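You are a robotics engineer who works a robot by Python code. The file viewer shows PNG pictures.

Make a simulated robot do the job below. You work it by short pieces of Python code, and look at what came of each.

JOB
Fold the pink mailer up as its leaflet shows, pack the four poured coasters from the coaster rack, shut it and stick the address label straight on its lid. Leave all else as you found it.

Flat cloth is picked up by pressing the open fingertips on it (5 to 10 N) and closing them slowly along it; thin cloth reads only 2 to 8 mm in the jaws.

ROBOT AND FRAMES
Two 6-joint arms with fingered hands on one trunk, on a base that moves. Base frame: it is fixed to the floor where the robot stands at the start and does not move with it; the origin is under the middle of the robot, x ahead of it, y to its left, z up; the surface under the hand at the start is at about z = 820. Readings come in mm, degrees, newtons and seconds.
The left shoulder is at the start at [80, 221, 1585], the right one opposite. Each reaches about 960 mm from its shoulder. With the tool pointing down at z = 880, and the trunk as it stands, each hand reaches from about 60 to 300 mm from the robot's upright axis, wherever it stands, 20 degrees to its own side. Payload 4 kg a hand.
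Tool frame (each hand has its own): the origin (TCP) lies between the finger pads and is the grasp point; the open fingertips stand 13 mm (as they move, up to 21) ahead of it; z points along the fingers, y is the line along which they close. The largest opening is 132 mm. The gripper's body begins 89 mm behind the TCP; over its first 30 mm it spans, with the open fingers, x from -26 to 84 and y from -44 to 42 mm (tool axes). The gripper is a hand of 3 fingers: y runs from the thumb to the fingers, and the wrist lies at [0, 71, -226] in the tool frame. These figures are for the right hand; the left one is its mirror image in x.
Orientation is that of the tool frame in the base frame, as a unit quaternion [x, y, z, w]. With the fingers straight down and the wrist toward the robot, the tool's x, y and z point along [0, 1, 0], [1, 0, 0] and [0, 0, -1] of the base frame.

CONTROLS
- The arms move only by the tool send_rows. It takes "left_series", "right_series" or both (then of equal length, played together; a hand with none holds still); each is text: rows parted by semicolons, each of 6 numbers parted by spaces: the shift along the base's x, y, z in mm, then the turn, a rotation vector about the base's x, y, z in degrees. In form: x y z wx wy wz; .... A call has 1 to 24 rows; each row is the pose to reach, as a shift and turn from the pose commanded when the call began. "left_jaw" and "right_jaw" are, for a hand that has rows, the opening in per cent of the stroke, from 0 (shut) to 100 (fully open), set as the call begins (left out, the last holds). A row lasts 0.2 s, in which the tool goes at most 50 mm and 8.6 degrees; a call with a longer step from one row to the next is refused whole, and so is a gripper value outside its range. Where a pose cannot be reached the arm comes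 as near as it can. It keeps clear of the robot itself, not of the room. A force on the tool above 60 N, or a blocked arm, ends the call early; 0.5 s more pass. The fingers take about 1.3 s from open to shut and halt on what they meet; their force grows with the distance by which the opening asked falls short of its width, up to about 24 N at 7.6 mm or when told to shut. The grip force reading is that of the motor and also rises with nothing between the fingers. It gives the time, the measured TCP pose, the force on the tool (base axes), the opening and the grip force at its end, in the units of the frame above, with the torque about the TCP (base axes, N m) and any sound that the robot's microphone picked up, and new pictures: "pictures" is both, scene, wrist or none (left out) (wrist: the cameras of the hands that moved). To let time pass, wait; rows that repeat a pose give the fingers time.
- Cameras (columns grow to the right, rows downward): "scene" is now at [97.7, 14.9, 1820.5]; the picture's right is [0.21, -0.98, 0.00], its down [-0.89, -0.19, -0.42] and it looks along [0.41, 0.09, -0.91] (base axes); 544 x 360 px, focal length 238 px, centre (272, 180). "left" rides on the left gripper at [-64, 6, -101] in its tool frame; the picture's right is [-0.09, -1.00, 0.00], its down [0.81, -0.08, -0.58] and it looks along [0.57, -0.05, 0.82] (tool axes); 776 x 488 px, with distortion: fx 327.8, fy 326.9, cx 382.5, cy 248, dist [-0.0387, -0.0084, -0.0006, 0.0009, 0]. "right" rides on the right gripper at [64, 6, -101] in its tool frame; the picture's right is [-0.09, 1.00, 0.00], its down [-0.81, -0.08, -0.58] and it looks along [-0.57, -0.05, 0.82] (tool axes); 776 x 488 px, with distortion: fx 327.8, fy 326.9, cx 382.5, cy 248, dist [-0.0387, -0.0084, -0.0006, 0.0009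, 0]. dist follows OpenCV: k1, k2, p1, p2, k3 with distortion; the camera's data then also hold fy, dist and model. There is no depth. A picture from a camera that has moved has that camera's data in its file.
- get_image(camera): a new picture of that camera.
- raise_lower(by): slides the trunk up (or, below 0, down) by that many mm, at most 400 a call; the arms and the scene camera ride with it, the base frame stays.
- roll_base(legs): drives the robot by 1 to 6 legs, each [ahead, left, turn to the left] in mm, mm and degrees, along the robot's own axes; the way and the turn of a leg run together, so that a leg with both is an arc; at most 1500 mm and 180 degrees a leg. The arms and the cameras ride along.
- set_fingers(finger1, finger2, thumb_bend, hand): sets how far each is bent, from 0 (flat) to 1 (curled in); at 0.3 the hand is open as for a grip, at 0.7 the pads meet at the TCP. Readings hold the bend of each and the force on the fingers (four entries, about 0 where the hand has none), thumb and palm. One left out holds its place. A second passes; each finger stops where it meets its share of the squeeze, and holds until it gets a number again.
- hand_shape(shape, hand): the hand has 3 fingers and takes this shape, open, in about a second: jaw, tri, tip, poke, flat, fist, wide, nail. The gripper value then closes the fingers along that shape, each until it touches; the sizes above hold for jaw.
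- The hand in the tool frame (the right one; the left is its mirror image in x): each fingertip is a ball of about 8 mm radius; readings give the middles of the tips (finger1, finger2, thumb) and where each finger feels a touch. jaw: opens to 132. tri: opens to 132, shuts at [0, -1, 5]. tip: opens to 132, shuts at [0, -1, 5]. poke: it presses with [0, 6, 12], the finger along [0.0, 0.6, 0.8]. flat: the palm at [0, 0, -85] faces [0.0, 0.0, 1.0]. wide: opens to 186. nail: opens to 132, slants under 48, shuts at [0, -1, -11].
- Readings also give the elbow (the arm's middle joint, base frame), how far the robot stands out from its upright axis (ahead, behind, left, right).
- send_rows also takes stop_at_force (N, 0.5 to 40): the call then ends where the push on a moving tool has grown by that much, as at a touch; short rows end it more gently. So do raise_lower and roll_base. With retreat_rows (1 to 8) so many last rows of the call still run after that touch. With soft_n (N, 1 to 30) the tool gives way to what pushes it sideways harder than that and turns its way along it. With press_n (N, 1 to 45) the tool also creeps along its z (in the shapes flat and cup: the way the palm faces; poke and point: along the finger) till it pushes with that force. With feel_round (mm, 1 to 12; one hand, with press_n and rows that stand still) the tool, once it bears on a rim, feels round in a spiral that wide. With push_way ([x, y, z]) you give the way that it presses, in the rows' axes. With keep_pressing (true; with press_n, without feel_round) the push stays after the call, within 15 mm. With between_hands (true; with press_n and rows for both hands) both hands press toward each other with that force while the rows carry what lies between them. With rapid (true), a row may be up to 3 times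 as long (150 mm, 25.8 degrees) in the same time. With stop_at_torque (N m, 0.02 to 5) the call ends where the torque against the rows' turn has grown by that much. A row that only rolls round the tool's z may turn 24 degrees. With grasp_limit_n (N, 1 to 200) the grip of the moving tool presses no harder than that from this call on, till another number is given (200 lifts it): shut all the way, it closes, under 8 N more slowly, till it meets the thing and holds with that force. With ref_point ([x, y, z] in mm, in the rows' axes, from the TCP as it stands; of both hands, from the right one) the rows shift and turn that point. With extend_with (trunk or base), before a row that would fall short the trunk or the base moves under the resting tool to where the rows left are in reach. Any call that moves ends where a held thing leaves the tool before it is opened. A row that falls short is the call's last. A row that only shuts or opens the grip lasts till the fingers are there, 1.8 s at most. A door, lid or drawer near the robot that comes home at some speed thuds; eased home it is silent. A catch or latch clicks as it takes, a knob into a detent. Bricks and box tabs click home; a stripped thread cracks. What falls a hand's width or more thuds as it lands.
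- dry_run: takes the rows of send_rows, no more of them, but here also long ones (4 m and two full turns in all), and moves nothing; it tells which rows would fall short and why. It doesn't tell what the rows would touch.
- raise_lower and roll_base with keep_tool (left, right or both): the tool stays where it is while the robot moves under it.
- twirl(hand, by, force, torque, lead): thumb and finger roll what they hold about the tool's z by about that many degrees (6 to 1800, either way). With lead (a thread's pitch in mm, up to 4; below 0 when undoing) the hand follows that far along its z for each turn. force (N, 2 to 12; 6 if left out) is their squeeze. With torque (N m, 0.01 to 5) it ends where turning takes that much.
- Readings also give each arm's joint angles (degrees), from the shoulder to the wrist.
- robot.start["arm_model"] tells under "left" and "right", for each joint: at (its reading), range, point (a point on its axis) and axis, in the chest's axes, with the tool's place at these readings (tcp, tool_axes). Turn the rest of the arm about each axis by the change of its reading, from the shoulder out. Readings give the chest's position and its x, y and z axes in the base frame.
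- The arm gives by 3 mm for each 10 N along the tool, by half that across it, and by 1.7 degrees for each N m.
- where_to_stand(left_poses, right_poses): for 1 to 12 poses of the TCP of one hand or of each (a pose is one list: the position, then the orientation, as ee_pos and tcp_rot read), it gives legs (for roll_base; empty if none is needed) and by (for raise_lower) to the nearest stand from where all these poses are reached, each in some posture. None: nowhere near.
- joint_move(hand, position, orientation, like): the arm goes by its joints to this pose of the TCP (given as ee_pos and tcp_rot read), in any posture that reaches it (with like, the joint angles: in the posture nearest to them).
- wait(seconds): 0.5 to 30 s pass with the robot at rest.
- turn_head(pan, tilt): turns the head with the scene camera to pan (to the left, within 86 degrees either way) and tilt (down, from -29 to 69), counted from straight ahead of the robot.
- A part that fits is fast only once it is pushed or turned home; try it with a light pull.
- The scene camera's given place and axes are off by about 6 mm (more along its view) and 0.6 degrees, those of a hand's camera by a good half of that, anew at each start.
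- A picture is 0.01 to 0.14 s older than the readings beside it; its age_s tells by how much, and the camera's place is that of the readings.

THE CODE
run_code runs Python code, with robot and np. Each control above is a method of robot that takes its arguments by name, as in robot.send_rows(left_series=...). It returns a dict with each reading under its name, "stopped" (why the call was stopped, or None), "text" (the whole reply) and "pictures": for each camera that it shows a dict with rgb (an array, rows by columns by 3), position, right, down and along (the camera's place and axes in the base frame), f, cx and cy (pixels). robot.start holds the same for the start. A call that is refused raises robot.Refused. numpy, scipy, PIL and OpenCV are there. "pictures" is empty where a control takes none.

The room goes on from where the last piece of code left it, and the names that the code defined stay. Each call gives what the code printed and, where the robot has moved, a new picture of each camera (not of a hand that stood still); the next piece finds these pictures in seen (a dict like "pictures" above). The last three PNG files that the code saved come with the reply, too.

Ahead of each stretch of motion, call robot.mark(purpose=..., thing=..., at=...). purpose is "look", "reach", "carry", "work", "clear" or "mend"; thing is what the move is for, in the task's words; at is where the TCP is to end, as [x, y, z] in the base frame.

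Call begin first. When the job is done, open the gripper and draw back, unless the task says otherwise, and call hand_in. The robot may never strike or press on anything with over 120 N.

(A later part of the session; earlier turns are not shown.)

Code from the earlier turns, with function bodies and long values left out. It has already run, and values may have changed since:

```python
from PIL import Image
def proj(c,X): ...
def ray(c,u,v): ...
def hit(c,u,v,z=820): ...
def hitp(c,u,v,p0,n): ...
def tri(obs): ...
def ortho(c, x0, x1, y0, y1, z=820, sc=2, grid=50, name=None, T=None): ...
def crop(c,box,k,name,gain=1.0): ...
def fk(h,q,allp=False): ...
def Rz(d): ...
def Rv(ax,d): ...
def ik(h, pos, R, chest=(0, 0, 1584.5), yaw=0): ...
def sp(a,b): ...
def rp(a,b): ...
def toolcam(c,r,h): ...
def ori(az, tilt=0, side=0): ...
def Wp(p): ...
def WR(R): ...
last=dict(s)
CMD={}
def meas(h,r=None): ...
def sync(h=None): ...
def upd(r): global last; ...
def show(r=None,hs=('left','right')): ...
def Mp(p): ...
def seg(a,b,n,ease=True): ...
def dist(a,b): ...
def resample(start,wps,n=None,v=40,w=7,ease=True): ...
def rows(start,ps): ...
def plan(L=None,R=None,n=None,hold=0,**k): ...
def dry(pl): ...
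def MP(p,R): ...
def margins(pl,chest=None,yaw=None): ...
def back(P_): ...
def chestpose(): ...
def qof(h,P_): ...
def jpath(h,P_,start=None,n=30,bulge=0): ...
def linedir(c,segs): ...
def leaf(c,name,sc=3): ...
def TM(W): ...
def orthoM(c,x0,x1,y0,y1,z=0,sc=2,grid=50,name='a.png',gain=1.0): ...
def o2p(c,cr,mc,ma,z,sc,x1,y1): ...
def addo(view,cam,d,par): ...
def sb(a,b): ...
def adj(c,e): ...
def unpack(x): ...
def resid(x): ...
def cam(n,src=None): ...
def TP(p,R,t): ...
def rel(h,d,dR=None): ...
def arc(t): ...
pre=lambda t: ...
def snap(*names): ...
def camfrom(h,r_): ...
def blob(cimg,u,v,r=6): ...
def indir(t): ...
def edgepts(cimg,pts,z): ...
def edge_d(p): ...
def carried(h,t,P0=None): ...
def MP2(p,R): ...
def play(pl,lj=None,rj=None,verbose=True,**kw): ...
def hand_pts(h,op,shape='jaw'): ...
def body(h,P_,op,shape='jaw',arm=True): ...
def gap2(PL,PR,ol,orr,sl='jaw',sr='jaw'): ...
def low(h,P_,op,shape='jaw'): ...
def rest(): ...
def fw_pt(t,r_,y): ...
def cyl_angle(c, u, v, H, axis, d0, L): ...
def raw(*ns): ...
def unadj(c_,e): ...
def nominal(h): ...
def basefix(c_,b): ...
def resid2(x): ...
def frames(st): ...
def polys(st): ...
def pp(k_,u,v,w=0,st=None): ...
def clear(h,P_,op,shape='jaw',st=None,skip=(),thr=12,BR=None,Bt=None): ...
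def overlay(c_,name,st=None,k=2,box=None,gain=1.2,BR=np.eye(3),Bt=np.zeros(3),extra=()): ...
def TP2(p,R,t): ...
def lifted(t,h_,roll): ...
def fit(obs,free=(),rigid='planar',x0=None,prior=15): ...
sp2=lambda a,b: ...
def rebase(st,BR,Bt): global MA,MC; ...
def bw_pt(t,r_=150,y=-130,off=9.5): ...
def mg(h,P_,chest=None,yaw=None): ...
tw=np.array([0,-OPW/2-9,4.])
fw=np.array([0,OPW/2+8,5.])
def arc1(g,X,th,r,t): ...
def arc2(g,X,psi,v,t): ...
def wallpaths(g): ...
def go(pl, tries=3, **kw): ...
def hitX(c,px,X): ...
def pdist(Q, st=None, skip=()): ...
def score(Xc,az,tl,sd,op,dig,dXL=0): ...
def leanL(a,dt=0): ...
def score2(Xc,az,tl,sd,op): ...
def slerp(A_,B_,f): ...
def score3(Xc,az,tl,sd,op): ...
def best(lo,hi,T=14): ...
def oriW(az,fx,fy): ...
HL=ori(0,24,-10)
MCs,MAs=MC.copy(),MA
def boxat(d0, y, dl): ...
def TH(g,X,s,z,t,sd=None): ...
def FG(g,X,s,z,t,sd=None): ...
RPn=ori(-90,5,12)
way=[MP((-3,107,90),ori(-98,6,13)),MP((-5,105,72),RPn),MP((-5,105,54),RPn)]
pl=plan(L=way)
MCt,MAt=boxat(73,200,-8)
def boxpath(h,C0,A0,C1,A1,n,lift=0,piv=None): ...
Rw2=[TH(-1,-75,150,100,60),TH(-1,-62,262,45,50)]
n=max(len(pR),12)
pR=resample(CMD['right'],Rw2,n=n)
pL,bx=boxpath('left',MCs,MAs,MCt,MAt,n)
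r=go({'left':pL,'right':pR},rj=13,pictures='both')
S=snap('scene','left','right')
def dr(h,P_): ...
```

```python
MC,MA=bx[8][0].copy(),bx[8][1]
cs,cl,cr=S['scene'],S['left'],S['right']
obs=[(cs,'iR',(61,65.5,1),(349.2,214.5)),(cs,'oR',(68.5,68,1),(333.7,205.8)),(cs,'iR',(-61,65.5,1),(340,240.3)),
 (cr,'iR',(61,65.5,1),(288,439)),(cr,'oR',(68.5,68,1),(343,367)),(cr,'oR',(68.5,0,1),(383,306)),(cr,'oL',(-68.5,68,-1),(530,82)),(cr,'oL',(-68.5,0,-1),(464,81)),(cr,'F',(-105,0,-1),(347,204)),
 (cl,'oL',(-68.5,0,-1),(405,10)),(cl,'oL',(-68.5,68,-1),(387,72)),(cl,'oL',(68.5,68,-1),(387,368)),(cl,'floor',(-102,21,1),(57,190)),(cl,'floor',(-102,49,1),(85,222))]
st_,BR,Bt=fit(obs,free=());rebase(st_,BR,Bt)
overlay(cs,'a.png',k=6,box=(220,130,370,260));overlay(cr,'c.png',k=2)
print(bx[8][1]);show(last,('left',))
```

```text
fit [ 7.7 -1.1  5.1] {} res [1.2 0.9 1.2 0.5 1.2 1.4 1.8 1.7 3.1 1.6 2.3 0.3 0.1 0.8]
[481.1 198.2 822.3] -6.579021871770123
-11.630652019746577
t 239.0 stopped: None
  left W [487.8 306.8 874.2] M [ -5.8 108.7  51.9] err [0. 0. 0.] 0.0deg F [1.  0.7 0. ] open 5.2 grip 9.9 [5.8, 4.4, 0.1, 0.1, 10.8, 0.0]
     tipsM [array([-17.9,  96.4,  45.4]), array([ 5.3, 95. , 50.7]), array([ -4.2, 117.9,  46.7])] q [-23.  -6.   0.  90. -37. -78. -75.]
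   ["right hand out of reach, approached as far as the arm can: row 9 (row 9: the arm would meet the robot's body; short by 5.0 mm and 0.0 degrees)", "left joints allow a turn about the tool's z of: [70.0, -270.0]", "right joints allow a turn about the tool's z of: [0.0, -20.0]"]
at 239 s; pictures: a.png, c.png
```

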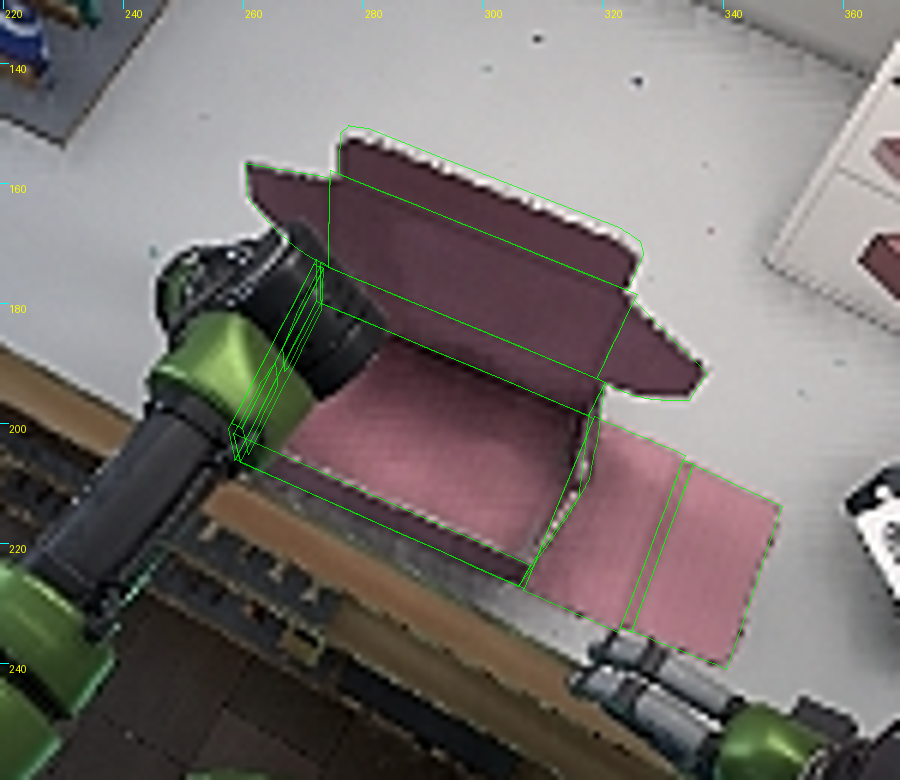

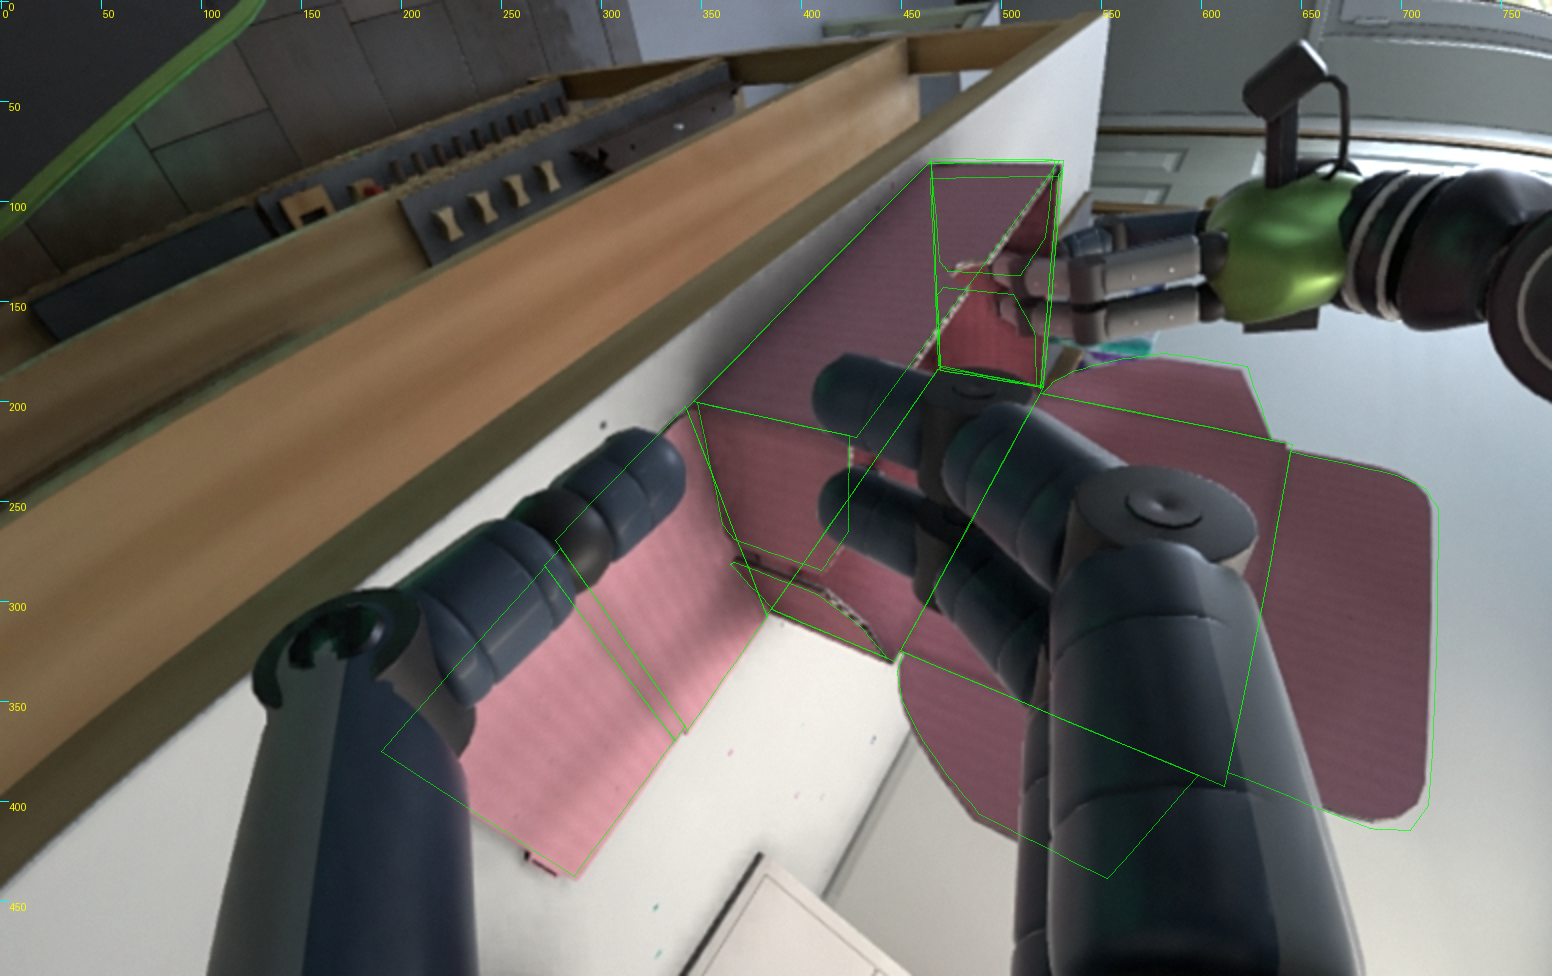

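```python
MCs,MAs=MC.copy(),MA
MCt,MAt=boxat(73,265,-8)
MC,MA=MCt.copy(),MAt
pL,bx=boxpath('left',MCs,MAs,MCt+[0,0,2.5],MAt,7)
pR=resample(CMD['right'],[TP((-58,-268,40),ori(92,47,0),tw)],n=7)
margins({'left':pL,'right':pR});d=dry({'left':pL,'right':pR})
if 'short' not in d['text']:
    robot.mark(purpose='mend',thing='pink mailer: swing it back so the right flap overhangs',at=list(pL[-1][0]))
    r=go({'left':pL,'right':pR},pictures='both')
    S=snap('scene','left','right')
    overlay(S['scene'],'a.png',k=6,box=(210,130,360,260));overlay(S['left'],'b.png',k=2);overlay(S['right'],'c.png',k=2)
```

```text
left [38, 41, 43, 46, 48, 50, 51]
right [31, 31, 31, 32, 32, 33, 33]
every row is in reach
left fingertips at the last pose, as now bent (base frame): [[495.0, 360.0, 871.0], [517.0, 352.0, 876.0], [515.0, 376.0, 873.0]]
right fingertips at the last pose, as now bent (base frame): [[335.0, 61.0, 893.0], [358.0, 53.0, 893.0], [338.0, 30.0, 864.0]]
t 240.9 stopped: None
  left W [510.7 368.8 876.9] M [ -5.7 108.   54.6] err [-0.2 -0.7  0.2] 0.3deg F [1.  0.2 0. ] open 5.1 grip 10.1 [5.5, 5.0, 0.0, 0.0, 10.3, 0.1]
     tipsM [array([-17.9,  95.7,  48.1]), array([ 5.4, 94.3, 53.4]), array([ -4.1, 117.2,  49.4])] q [-10.  -6.   0.  90. -32. -63. -97.]
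  right W [341.   40.3 883.2] M [ -57.3 -258.2   60.9] err [ 0.5 -1.8  2.8] 0.2deg F [-0.5 -0.1  0.4] open 23.2 grip 0.1 [0.0, 0.0, 0.0, 0.0, 0.1, 0.1]
     tipsM [array([ -70.8, -241.7,   72. ]), array([ -45.7, -240.5,   72.3]), array([ -56.6, -269.3,   42.9])] q [  4. -33.   0. 107.   7. -72. -73.]
   ["left joints allow a turn about the tool's z of: [50.0, -300.0]", "right joints allow a turn about the tool's z of: [90.0, -60.0]"]
at 241 s; pictures: scene, right, left, a.png, b.png, c.png
```

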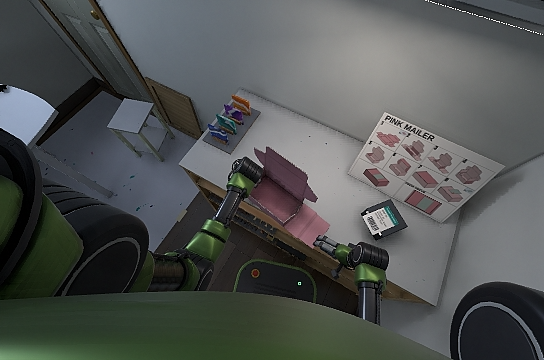

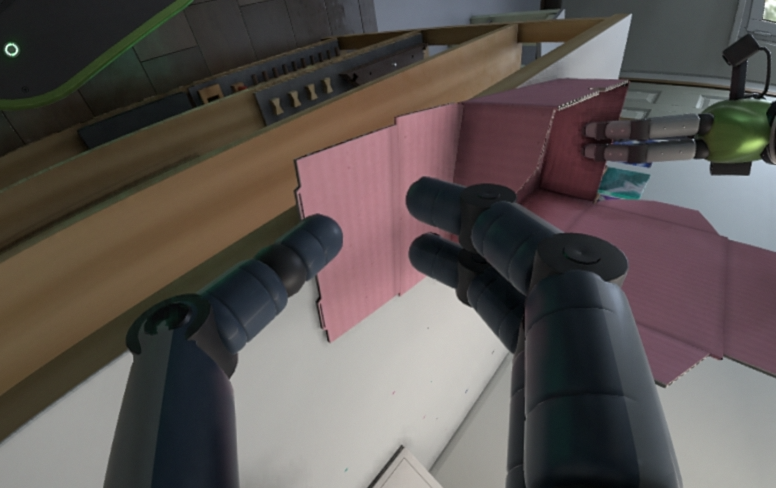

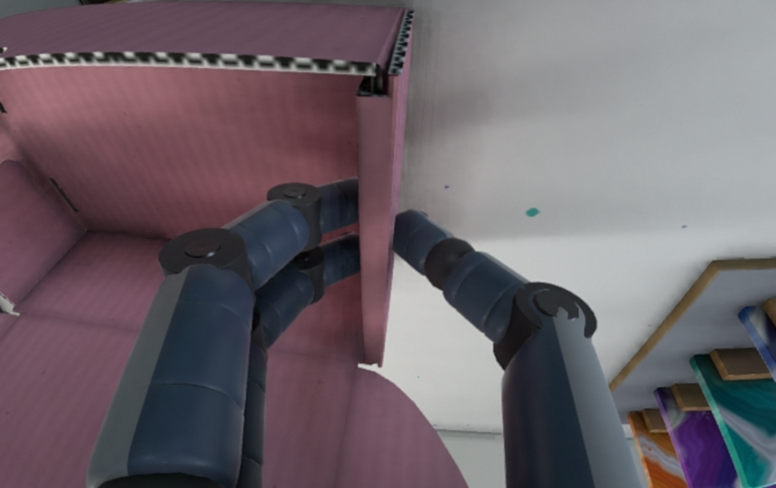

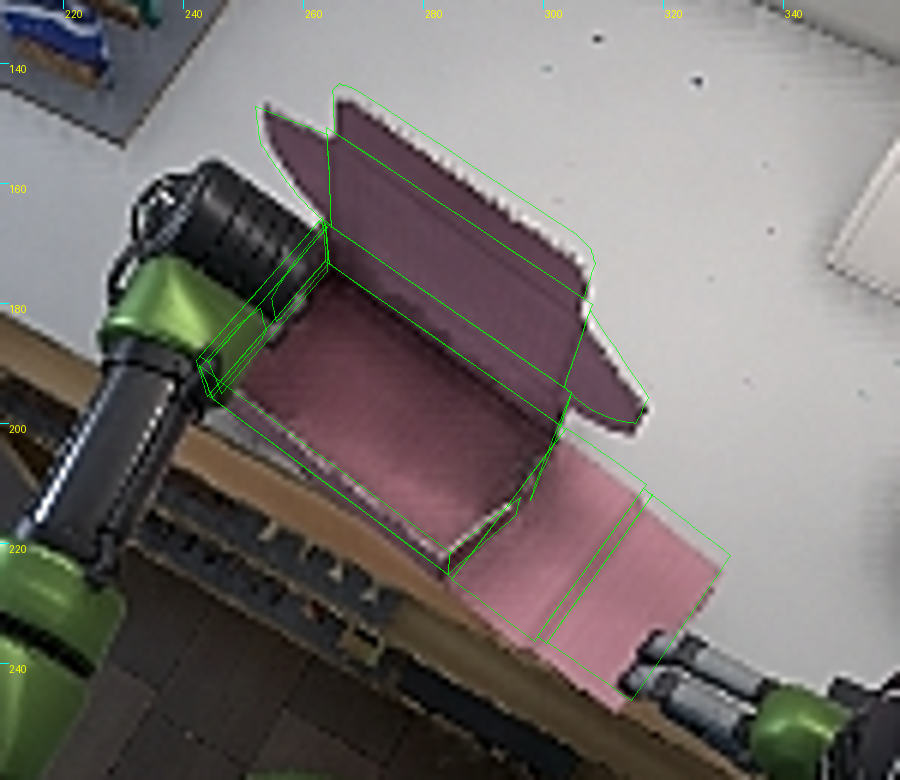

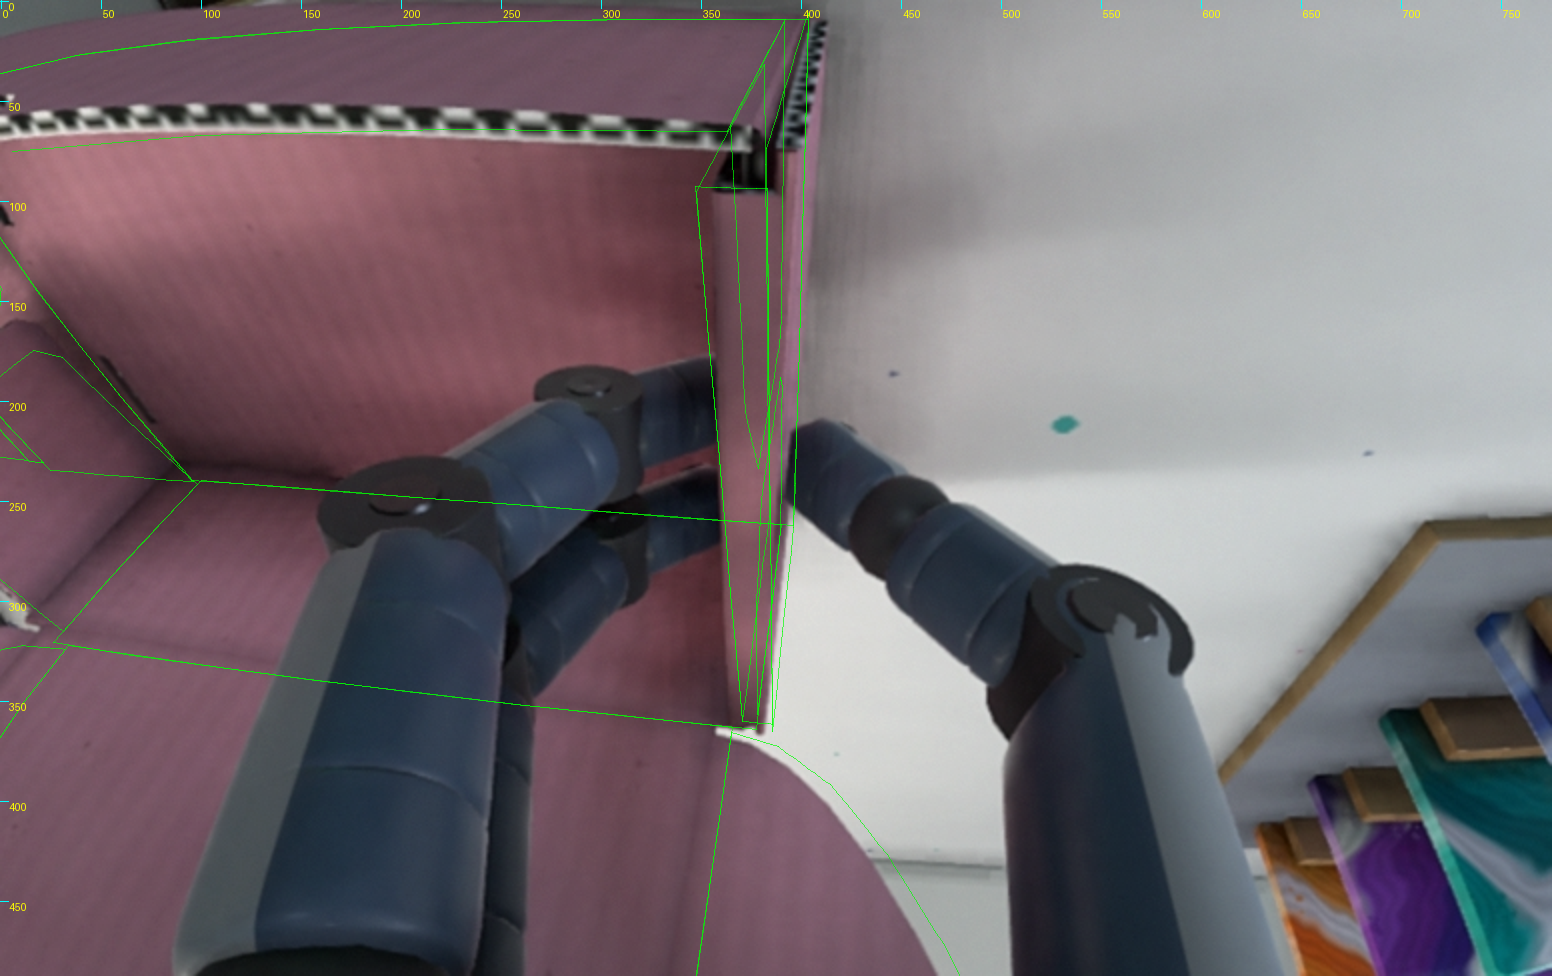

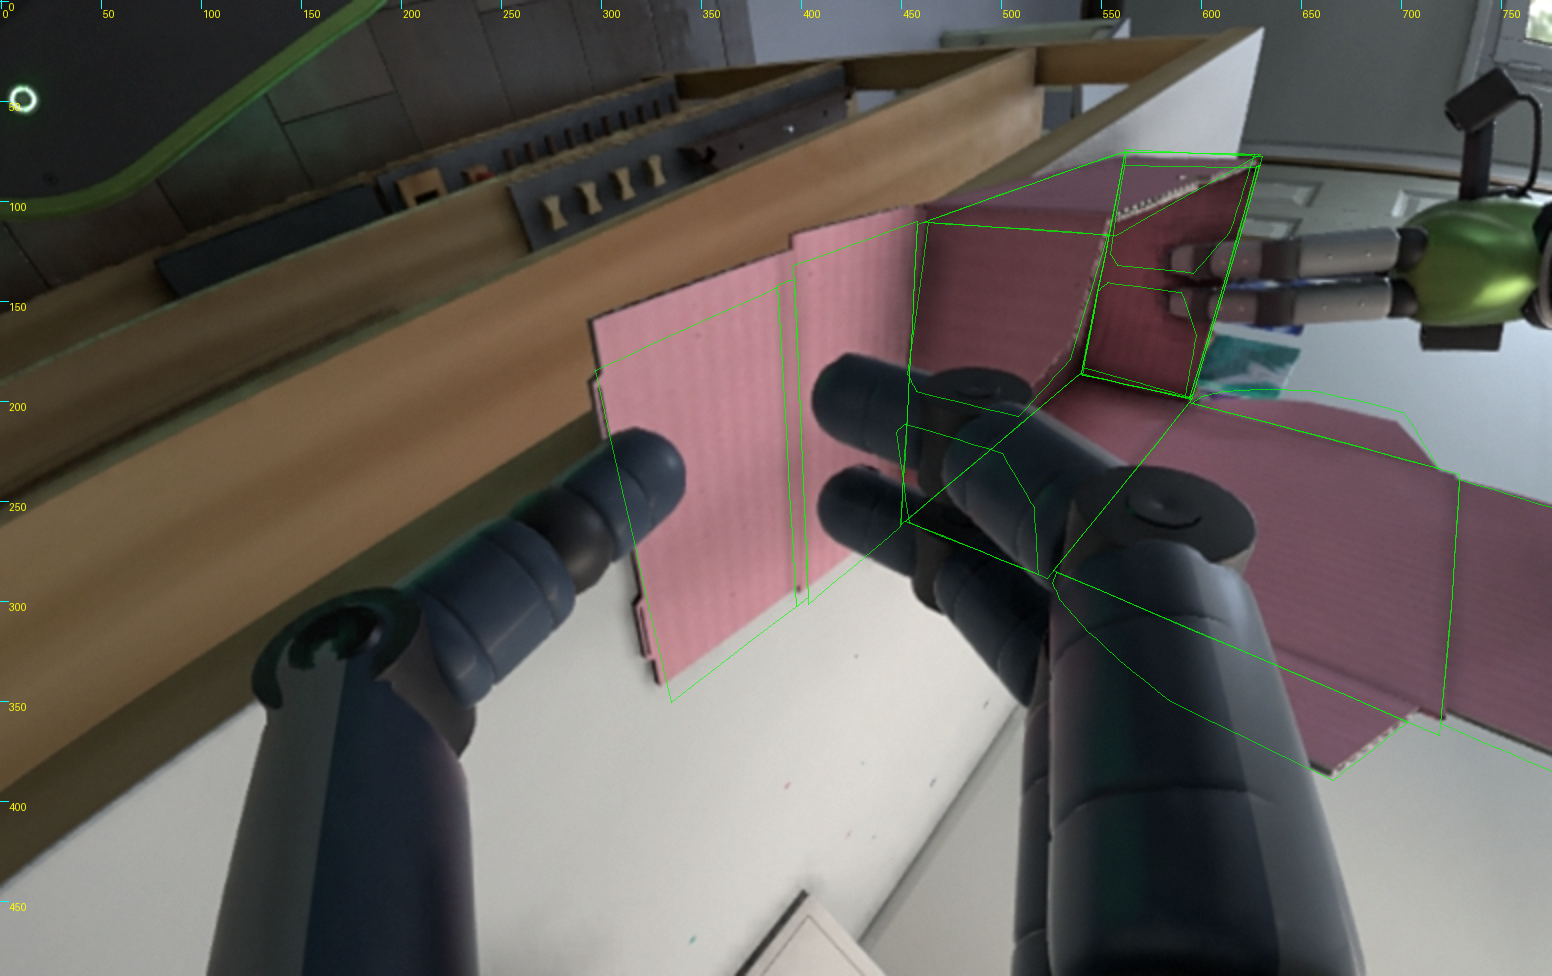

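```python
cs,cl,cr=S['scene'],S['left'],S['right']
obs=[(cr,'iR',(61,65.5,1),(330,341)),(cr,'iR',(-61,65.5,1),(297,159)),(cr,'oR',(-68.5,68,1),(397,117)),(cr,'oR',(68.5,68,1),(399,297)),(cr,'oL',(-68.5,68,-1),(629,81)),(cr,'F',(-105,0,-1),(460,103)),
 (cl,'oL',(-68.5,0,-1),(413,11)),(cl,'oL',(-68.5,68,-1),(400,74)),(cl,'oL',(68.5,68,-1),(382,366)),(cl,'floor',(-102,21,1),(50,178)),(cl,'floor',(-102,49,1),(77,210)),(cs,'iR',(61,65.5,1),(329.7,224)),(cs,'iR',(-61,65.5,1),(312.5,248.3))]
st_,BR,Bt=fit(obs,free=());rebase(st_,BR,Bt)
print('corner',edge_d(Wp((-61,-250,0))),'thumb line',[round(float(edge_d(Wp((X,-232,0)))),1) for X in (-55,-50,-45)])
Lw=[MP((-5,104,80),ori(-88,7,15)),MP((0,92,104),oriW(-66,28,-10)),MP((8,68,100),oriW(-26,35,-12)),MP((14,58,68),oriW(-4,29,-11)),MP((15,58,20),HL)]
pa=[CMD['left']]*2+resample(CMD['left'],Lw[:1],n=2);pb=resample(Lw[0],Lw[1:]);margins({'left':pa+pb})
for i,a in enumerate(pb): print(Mp(a[0]).round(),clear('left',a,max(0,41-15*i),thr=10))
```

```text
fit [-3.3 -0.2 -2.1] {} res [0.5 0.2 1.7 2.2 1.9 3.  1.7 2.5 0.5 1.2 2.8 1.1 0.3]
[477.2 265.9 822.3] -21.355722739775977
corner -34.05297102343075 thumb line [-25.0, -20.1, -15.2]
left [51, 51, 50, 48, 47, 45, 44, 42, 41, 37, 34, 30, 28, 25, 22, 20, 17, 16, 17, 19]
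[ -4. 102.  84.] {}
[ -3. 100.  88.] {'oL': (7, 't_dist'), 'sL': (7, 't_dist')}
[-2. 98. 93.] {'oL': (8, 't_dist'), 'sL': (8, 't_dist')}
[-1. 95. 98.] {}
[  0.  92. 104.] {}
[  2.  87. 103.] {}
[  3.  83. 102.] {}
[  5.  78. 102.] {}
[  6.  74. 101.] {}
[  8.  69. 100.] {}
[ 9. 66. 93.] {}
[11. 63. 84.] {}
[13. 60. 75.] {}
[14. 58. 68.] {}
[15. 58. 42.] {}
[15. 58. 20.] {'floor': (3, 't_dist'), 'F': (9, 't_prox')}
at 241 s; pictures: none, as the robot has not moved
```

```python
Lw[0]=MP((-5,104,92),ori(-88,7,16));Lw[1]=MP((0,90,106),oriW(-66,28,-10))
pa=[CMD['left']]*2+resample(CMD['left'],Lw[:1],n=3);pb=resample(Lw[0],Lw[1:])
robot.mark(purpose='reach',thing='pink mailer: floor, to hold it',at=list(Lw[-1][0]))
r=go({'left':pa},lj=22,grasp_limit_n=200)
if not r['stopped']: r=go({'left':pb},lj=0)
if not r['stopped']:
    robot.mark(purpose='work',thing='pink mailer: hold the floor down',at=list(Wp((15,58,12))))
    r=play({'left':[CMD['left']]*4},press_n=20,push_way=[0,0,-1],keep_pressing=True)
S=snap('scene','left','right')
overlay(S['left'],'b.png',k=2);overlay(S['right'],'c.png',k=2)
```

```text
t 243.4 stopped: None
  left W [508.9 362.8 914.5] M [ -5.8 101.8  92.2] err [-1.5 -1.7  0.2] 0.4deg F [-0.1  0.7 -0.7] open 39.3 grip 0.0 [0.1, 0.1, 0.1, 0.0, 0.0, 0.0]
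     tipsM [array([-15.9,  72. ,  86.9]), array([ 7.1, 73.5, 93.7]), array([ -4.3, 130.7,  84. ])] q [ -9.  -9.   0.  98. -30. -67. -95.]
   ["left joints allow a turn about the tool's z of: [50.0, -90.0]"]
t 247.2 stopped: None
  left W [511.4 313.3 843.6] M [14.6 56.6 21.3] err [-0.9 -1.1  1.3] 0.4deg F [-0.9  0.7  0.4] open 0.1 grip 23.7 [0.0, 0.1, 0.0, 0.0, 0.1, 0.0]
     tipsM [array([17.2, 44.1, 20. ]), array([17.7, 68.6, 16.9]), array([15. , 56.4, 20.1])] q [ -7.   3.   0.  75.   3. -96. -22.]
   ["left joints allow a turn about the tool's z of: [130.0, -190.0]"]
t 248.3 stopped: None
  left W [512.  310.7 834.7] M [16.1 54.4 12.4] err [-0.3 -3.7  6.1] 1.1deg F [-0.7 -1.5 20.2] open 0.1 grip 24.2 [0.0, 29.9, 0.0, 0.0, 0.0, 0.1]
     tipsM [array([18.8, 41.9, 11. ]), array([19.2, 66.9, 10.3]), array([16.5, 54.2, 11.2])] q [ -7.   4.   0.  72.   3. -94. -22.]
   ["left joints allow a turn about the tool's z of: [130.0, -200.0]"]
at 248 s; pictures: scene, left, b.png, c.png
```

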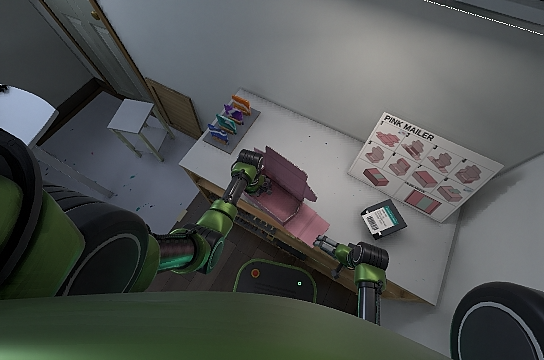

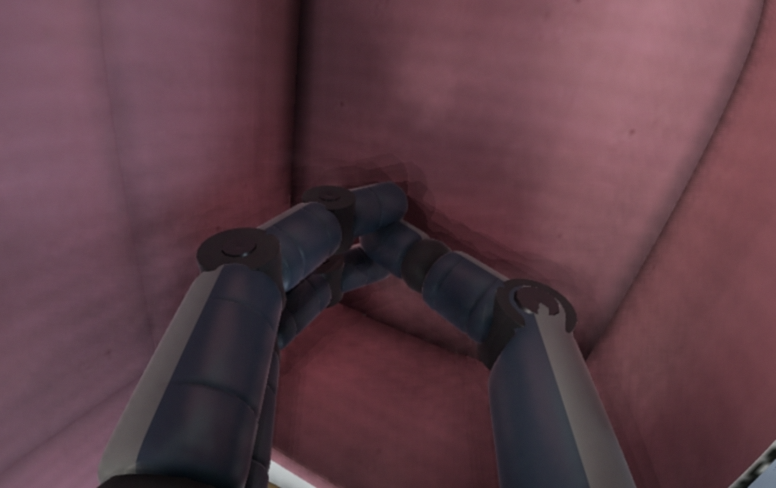

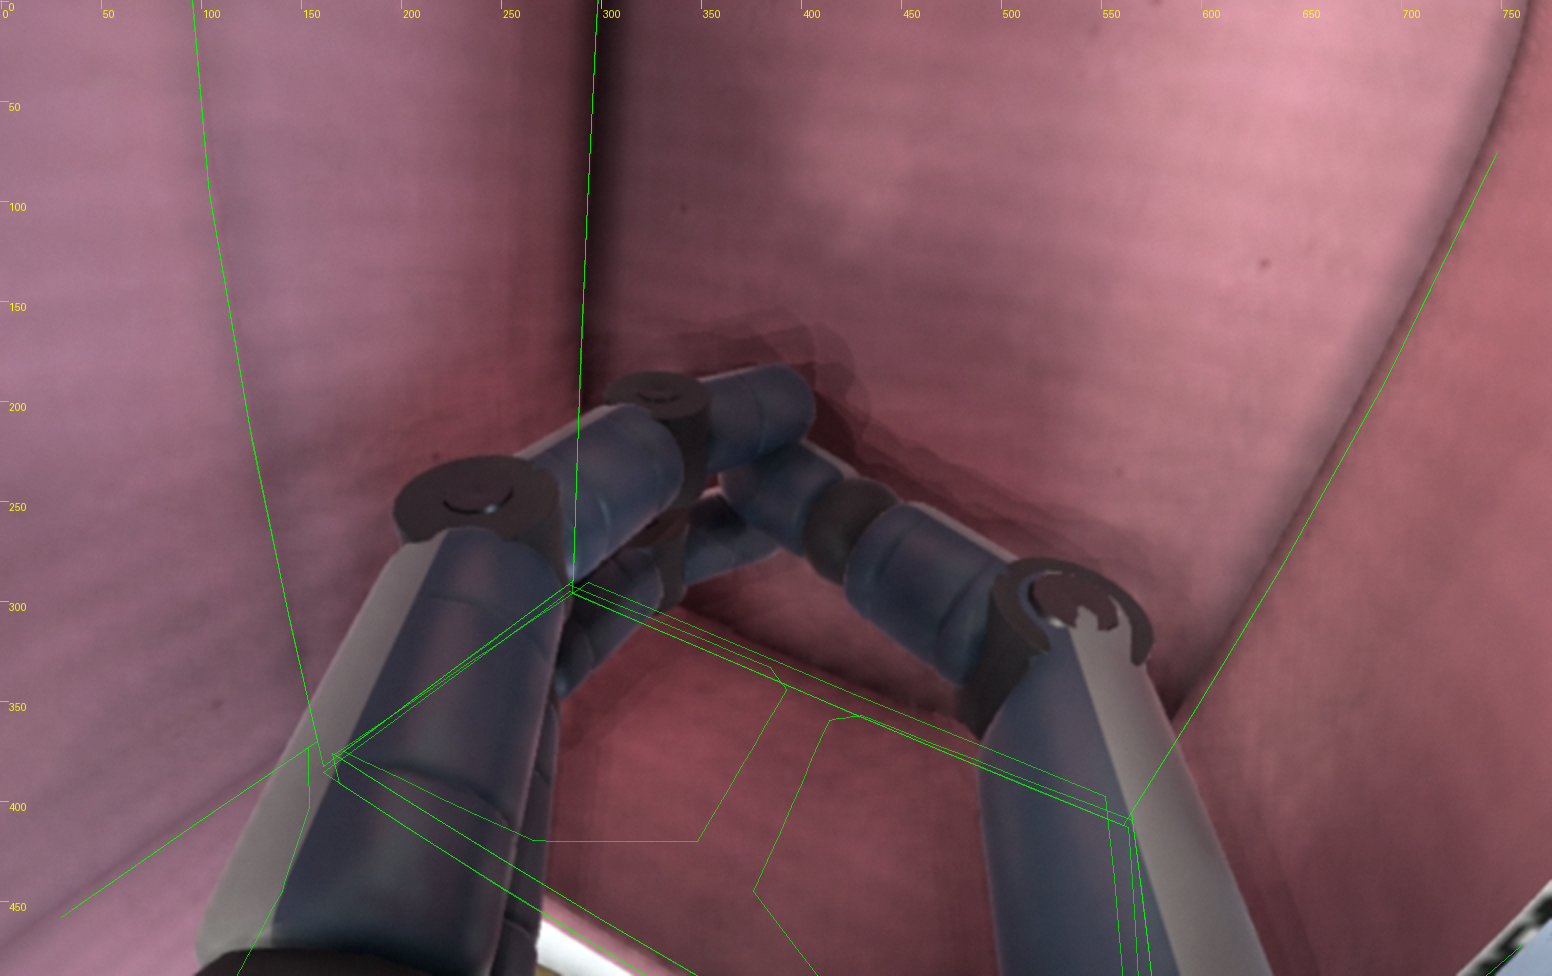

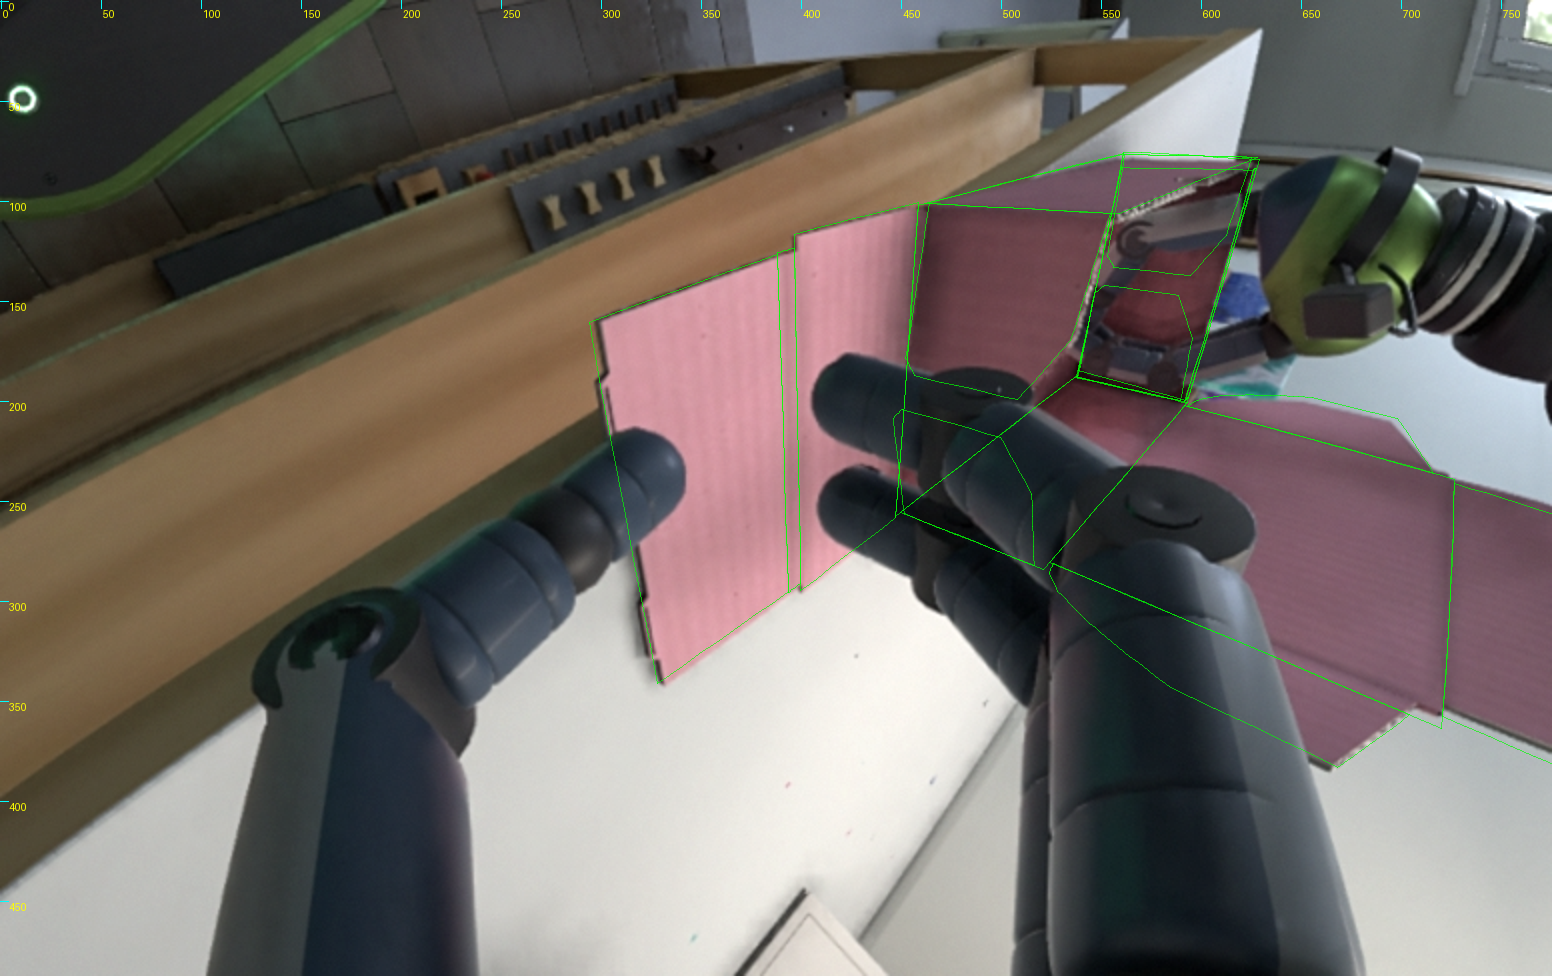

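```python
def T2(X,s,z,t,sd=0,az=90): return TP((X,-s,z),ori(az,t,-sd),tw)
def F2(X,s,z,t,sd=10,az=90): return TP((X,-s,z),ori(az,t,-sd),fw)
def a1(X,th,r,t,sd=0,az=90):
    a=np.radians(th);return T2(X,109+r*np.cos(a)+9*np.sin(a),1+r*np.sin(a)-9*np.cos(a),t,sd,az)
def a2(X,psi,v,t,sd=10):
    a=np.radians(psi);return T2(X,109-v*np.cos(a)+9.5*np.sin(a),69+v*np.sin(a)+9.5*np.cos(a),t,sd)
A=[T2(-51,268,2,47,0,94),T2(-50,265,-13,47,0,94)]
B0=T2(-51,235,-14,47,0,94)
B=[a1(-51,3,123,47,0,94),a1(-49,12,122,47,0,94),a1(-33,25,120,48,1,93),a1(-13,40,119,49,2,92),a1(-2,55,118,50,4,91),a1(2,70,118,50,6),a1(3,85,118,50,7),a2(3,78,50,50,8)]
C=[a2(3,65,50,50,9),a2(3,50,48,48),a2(3,32,42,43),a2(3,21,30,32),a2(3,13,20,19)]
pA=resample(CMD['right'],A,n=3);pB=resample(A[-1],[B0],n=2)+resample(B0,B,n=12);pC=resample(B[-1],C,n=10)
margins({'right':pA+pB+pC});dry({'right':pA+pB});
print([gap2(meas('left'),a,0,24)[0] for a in pC]);print([clear('right',a,24,skip=('oR','sR','iR','eFR','eBR'),thr=10) for a in pB[::3]+pC[::3]])
for a in (F2(3,55,97,12),F2(3,55,96,13,14),F2(3,55,82,15),F2(3,54,68,17),F2(3,54,46,13),F2(3,79,26,9)): print(mg('right',a),gap2(meas('left'),a,0,24),clear('right',a,24,skip=('oR','sR','iR','eFR','eBR'),thr=10))
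```

```text
right [34, 36, 37, 38, 39, 38, 38, 37, 38, 38, 39, 37, 36, 35, 36, 36, 36, 37, 35, 32, 28, 23, 19, 15, 12, 10, 8]
every row is in reach
right fingertips at the last pose, as now bent (base frame): [[436.0, 194.0, 973.0], [459.0, 185.0, 976.0], [442.0, 163.0, 944.0]]
[50, 36, 27, 25, 25, 24, 23, 22, 22, 21]
[{}, {}, {}, {}, {}, {}, {}, {}, {}]
1 (20, 'cam', 'f_mid') {}
3 (20, 'cam', 'f_mid') {}
6 (20, 'cam', 'f_mid') {}
10 (19, 'cam', 'f_mid') {}
10 (20, 'cam', 'f_mid') {}
10 (46, 'cam', 'f_prox') {}
at 248 s; pictures: scene
```

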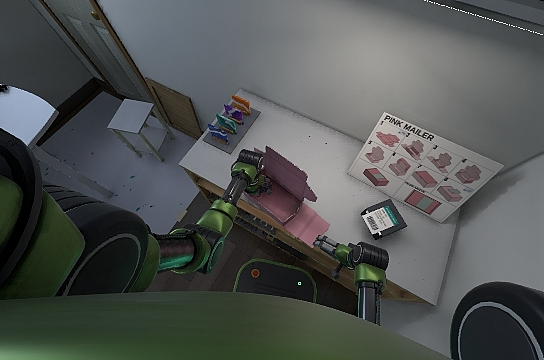

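```python
robot.mark(purpose='work',thing='pink mailer: raise the right side wall',at=list(B[-1][0]))
r=play({'right':pA+[pA[-1]]+pB},pictures='wrist');print(r.get('right_touch'))
if not r['stopped'] and r['right_finger forces'][4]>0.4:
    Image.fromarray(r['pictures']['right']['rgb']).save('b.png')
    robot.mark(purpose='work',thing='pink mailer: roll the right inner wall over',at=list(C[-1][0]))
    r=play({'right':pC});print(r.get('right_touch'));show(r,('left',))
S=snap('right');overlay(S['right'],'a.png',k=2,st=dict(oR=90,sR=70,iR=8,eFR=90,eBR=90))
```

```text
t 253.3 stopped: None
  right W [441.1 174.1 963.7] M [ -0.2 -98.6 141.4] err [-1.  -0.8  3. ] 0.3deg F [-0.8 -0.9  0.7] open 23.9 grip 0.1 [0.0, 0.0, 0.1, 0.0, 0.8, 0.0]
     tipsM [array([-14.5, -82.2, 151.4]), array([ 10.3, -82. , 155.3]), array([   2.7, -108.9,  123.1])] q [-28. -20.   0. 111.  -1. -79. -35.]
   ["right joints allow a turn about the tool's z of: [230.0, -100.0]"]
[None, None, [1.0, -16.4, 11.8]]
t 255.8 stopped: None
  right W [451.3 196.7 918.2] M [  1.  -73.9  95.9] err [-0.4 -0.7  2.7] 0.4deg F [-0.4  0.7  2.8] open 25.7 grip 0.0 [1.4, 0.0, 0.0, 0.0, 1.4, 0.0]
     tipsM [array([-10.9, -51.9,  95.8]), array([ 12.8, -53.3, 100.1]), array([  3.1, -94.9,  85. ])] q [ -42.   -0.    0.   92.  -17. -108.  -22.]
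   ["right joints allow a turn about the tool's z of: [190.0, -140.0]"]
[[15.9, 20.3, 15.0], None, [5.0, -26.1, 14.8]]
t 255.8 stopped: None
  left W [512.2 312.1 835.2] M [15.7 55.8 12.9] err [-0.1 -2.3  6.6] 1.1deg F [ 0.1 -1.1 20.1] open 0.1 grip 24.3 [0.1, 29.8, 0.0, 0.0, 0.0, 0.1]
     tipsM [array([18.5, 43.3, 11.5]), array([18.9, 68.3, 10.8]), array([16.6, 55.4, 12.3])] q [ -7.   4.   0.  72.   3. -94. -22.]
   ["right joints allow a turn about the tool's z of: [190.0, -140.0]"]
at 256 s; pictures: scene, right, b.png, a.png
```

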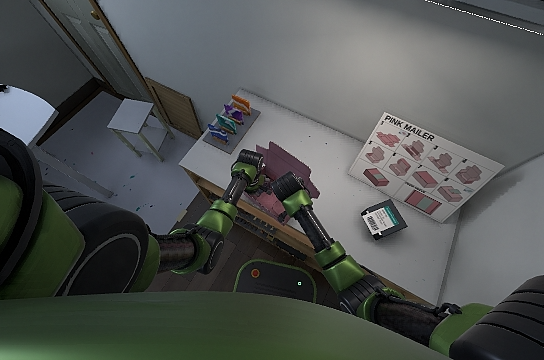

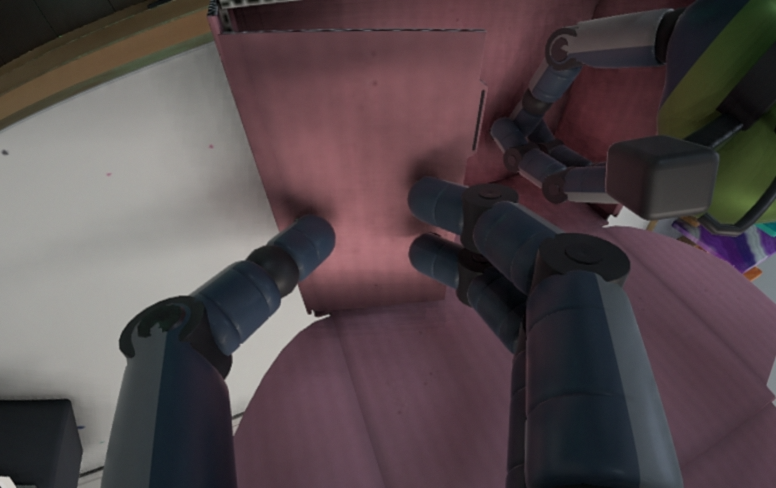

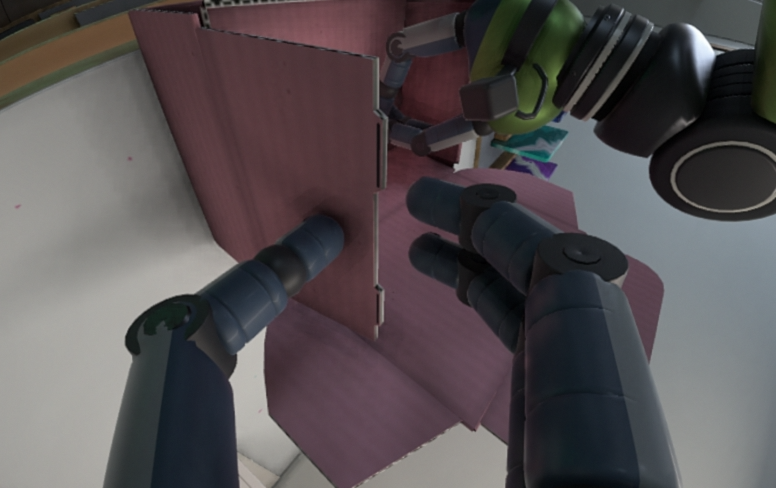

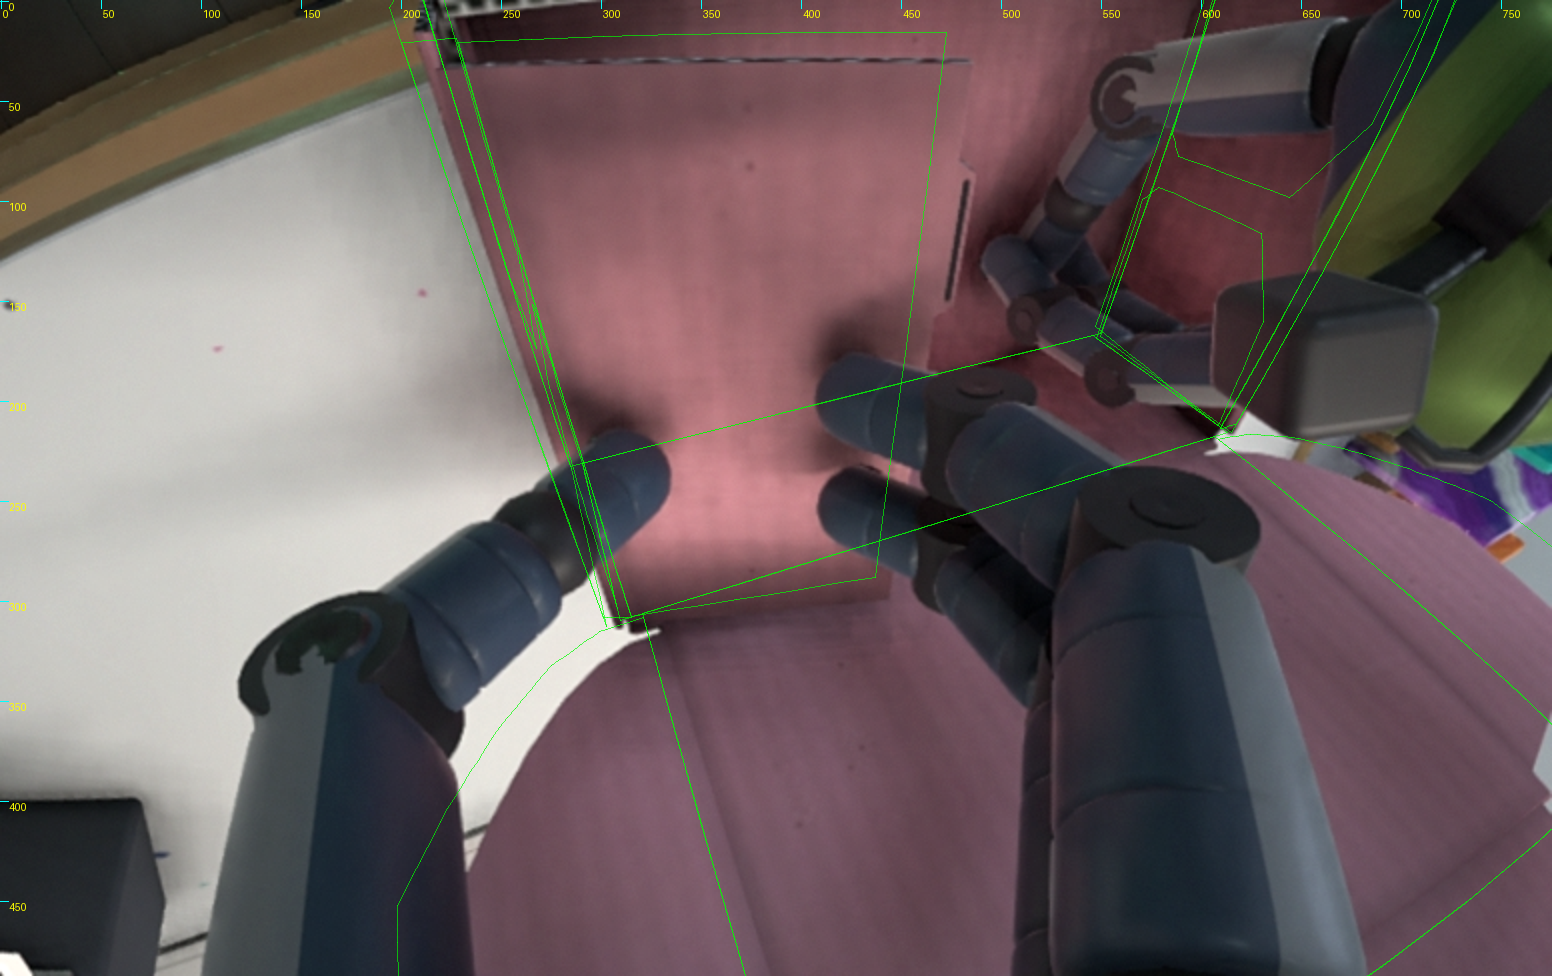

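```python
robot.mark(purpose='work',thing='pink mailer: fold the right inner wall down',at=list(F2(3,55,46,12)[0]))
r=upd(robot.set_fingers(thumb_bend=0.46,hand='right'));show(r,('right',))
pl=plan(R=[F2(3,55,82,18),F2(3,55,66,17),F2(3,55,46,13)],n=7);margins(pl)
r=go(pl,stop_at_force=8);print(r.get('right_touch'))
S=snap('right');overlay(S['right'],'a.png',k=2,st=dict(oR=86,sR=65,iR=65,eFR=90,eBR=90))
```

```text
t 256.9 stopped: None
  right W [452.  196.7 917.5] M [  1.7 -73.6  95.2] err [ 0.3 -0.7  2. ] 0.3deg F [-0.3  0.5  1.6] open 57.2 grip 1.0 [1.8, 0.0, 0.1, 0.0, 0.0, 0.0]
     tipsM [array([ -9.9, -51.1,  93.6]), array([ 13.4, -53. ,  99.4]), array([   5.8, -119.7,   75. ])] q [ -42.   -1.    0.   92.  -17. -107.  -22.]
right [8, 9, 10, 10, 10, 10, 10]
t 259.3 stopped: None
  right W [453.7 193.5 871.3] M [  4.5 -76.   49. ] err [ 1.3 -0.9  2.6] 0.3deg F [-0.8 -0.3  2.2] open 57.0 grip 1.2 [2.2, 0.0, 0.0, 0.0, 0.0, 0.0]
     tipsM [array([ -7.8, -54.1,  46.8]), array([ 16.6, -55.3,  51.1]), array([   7.6, -123.9,   33.7])] q [ -43.    4.    0.   79.  -18. -105.  -19.]
   ["right joints allow a turn about the tool's z of: [190.0, -140.0]"]
[[14.9, 18.9, 13.5], None, None]
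at 259 s; pictures: scene, right, a.png
```

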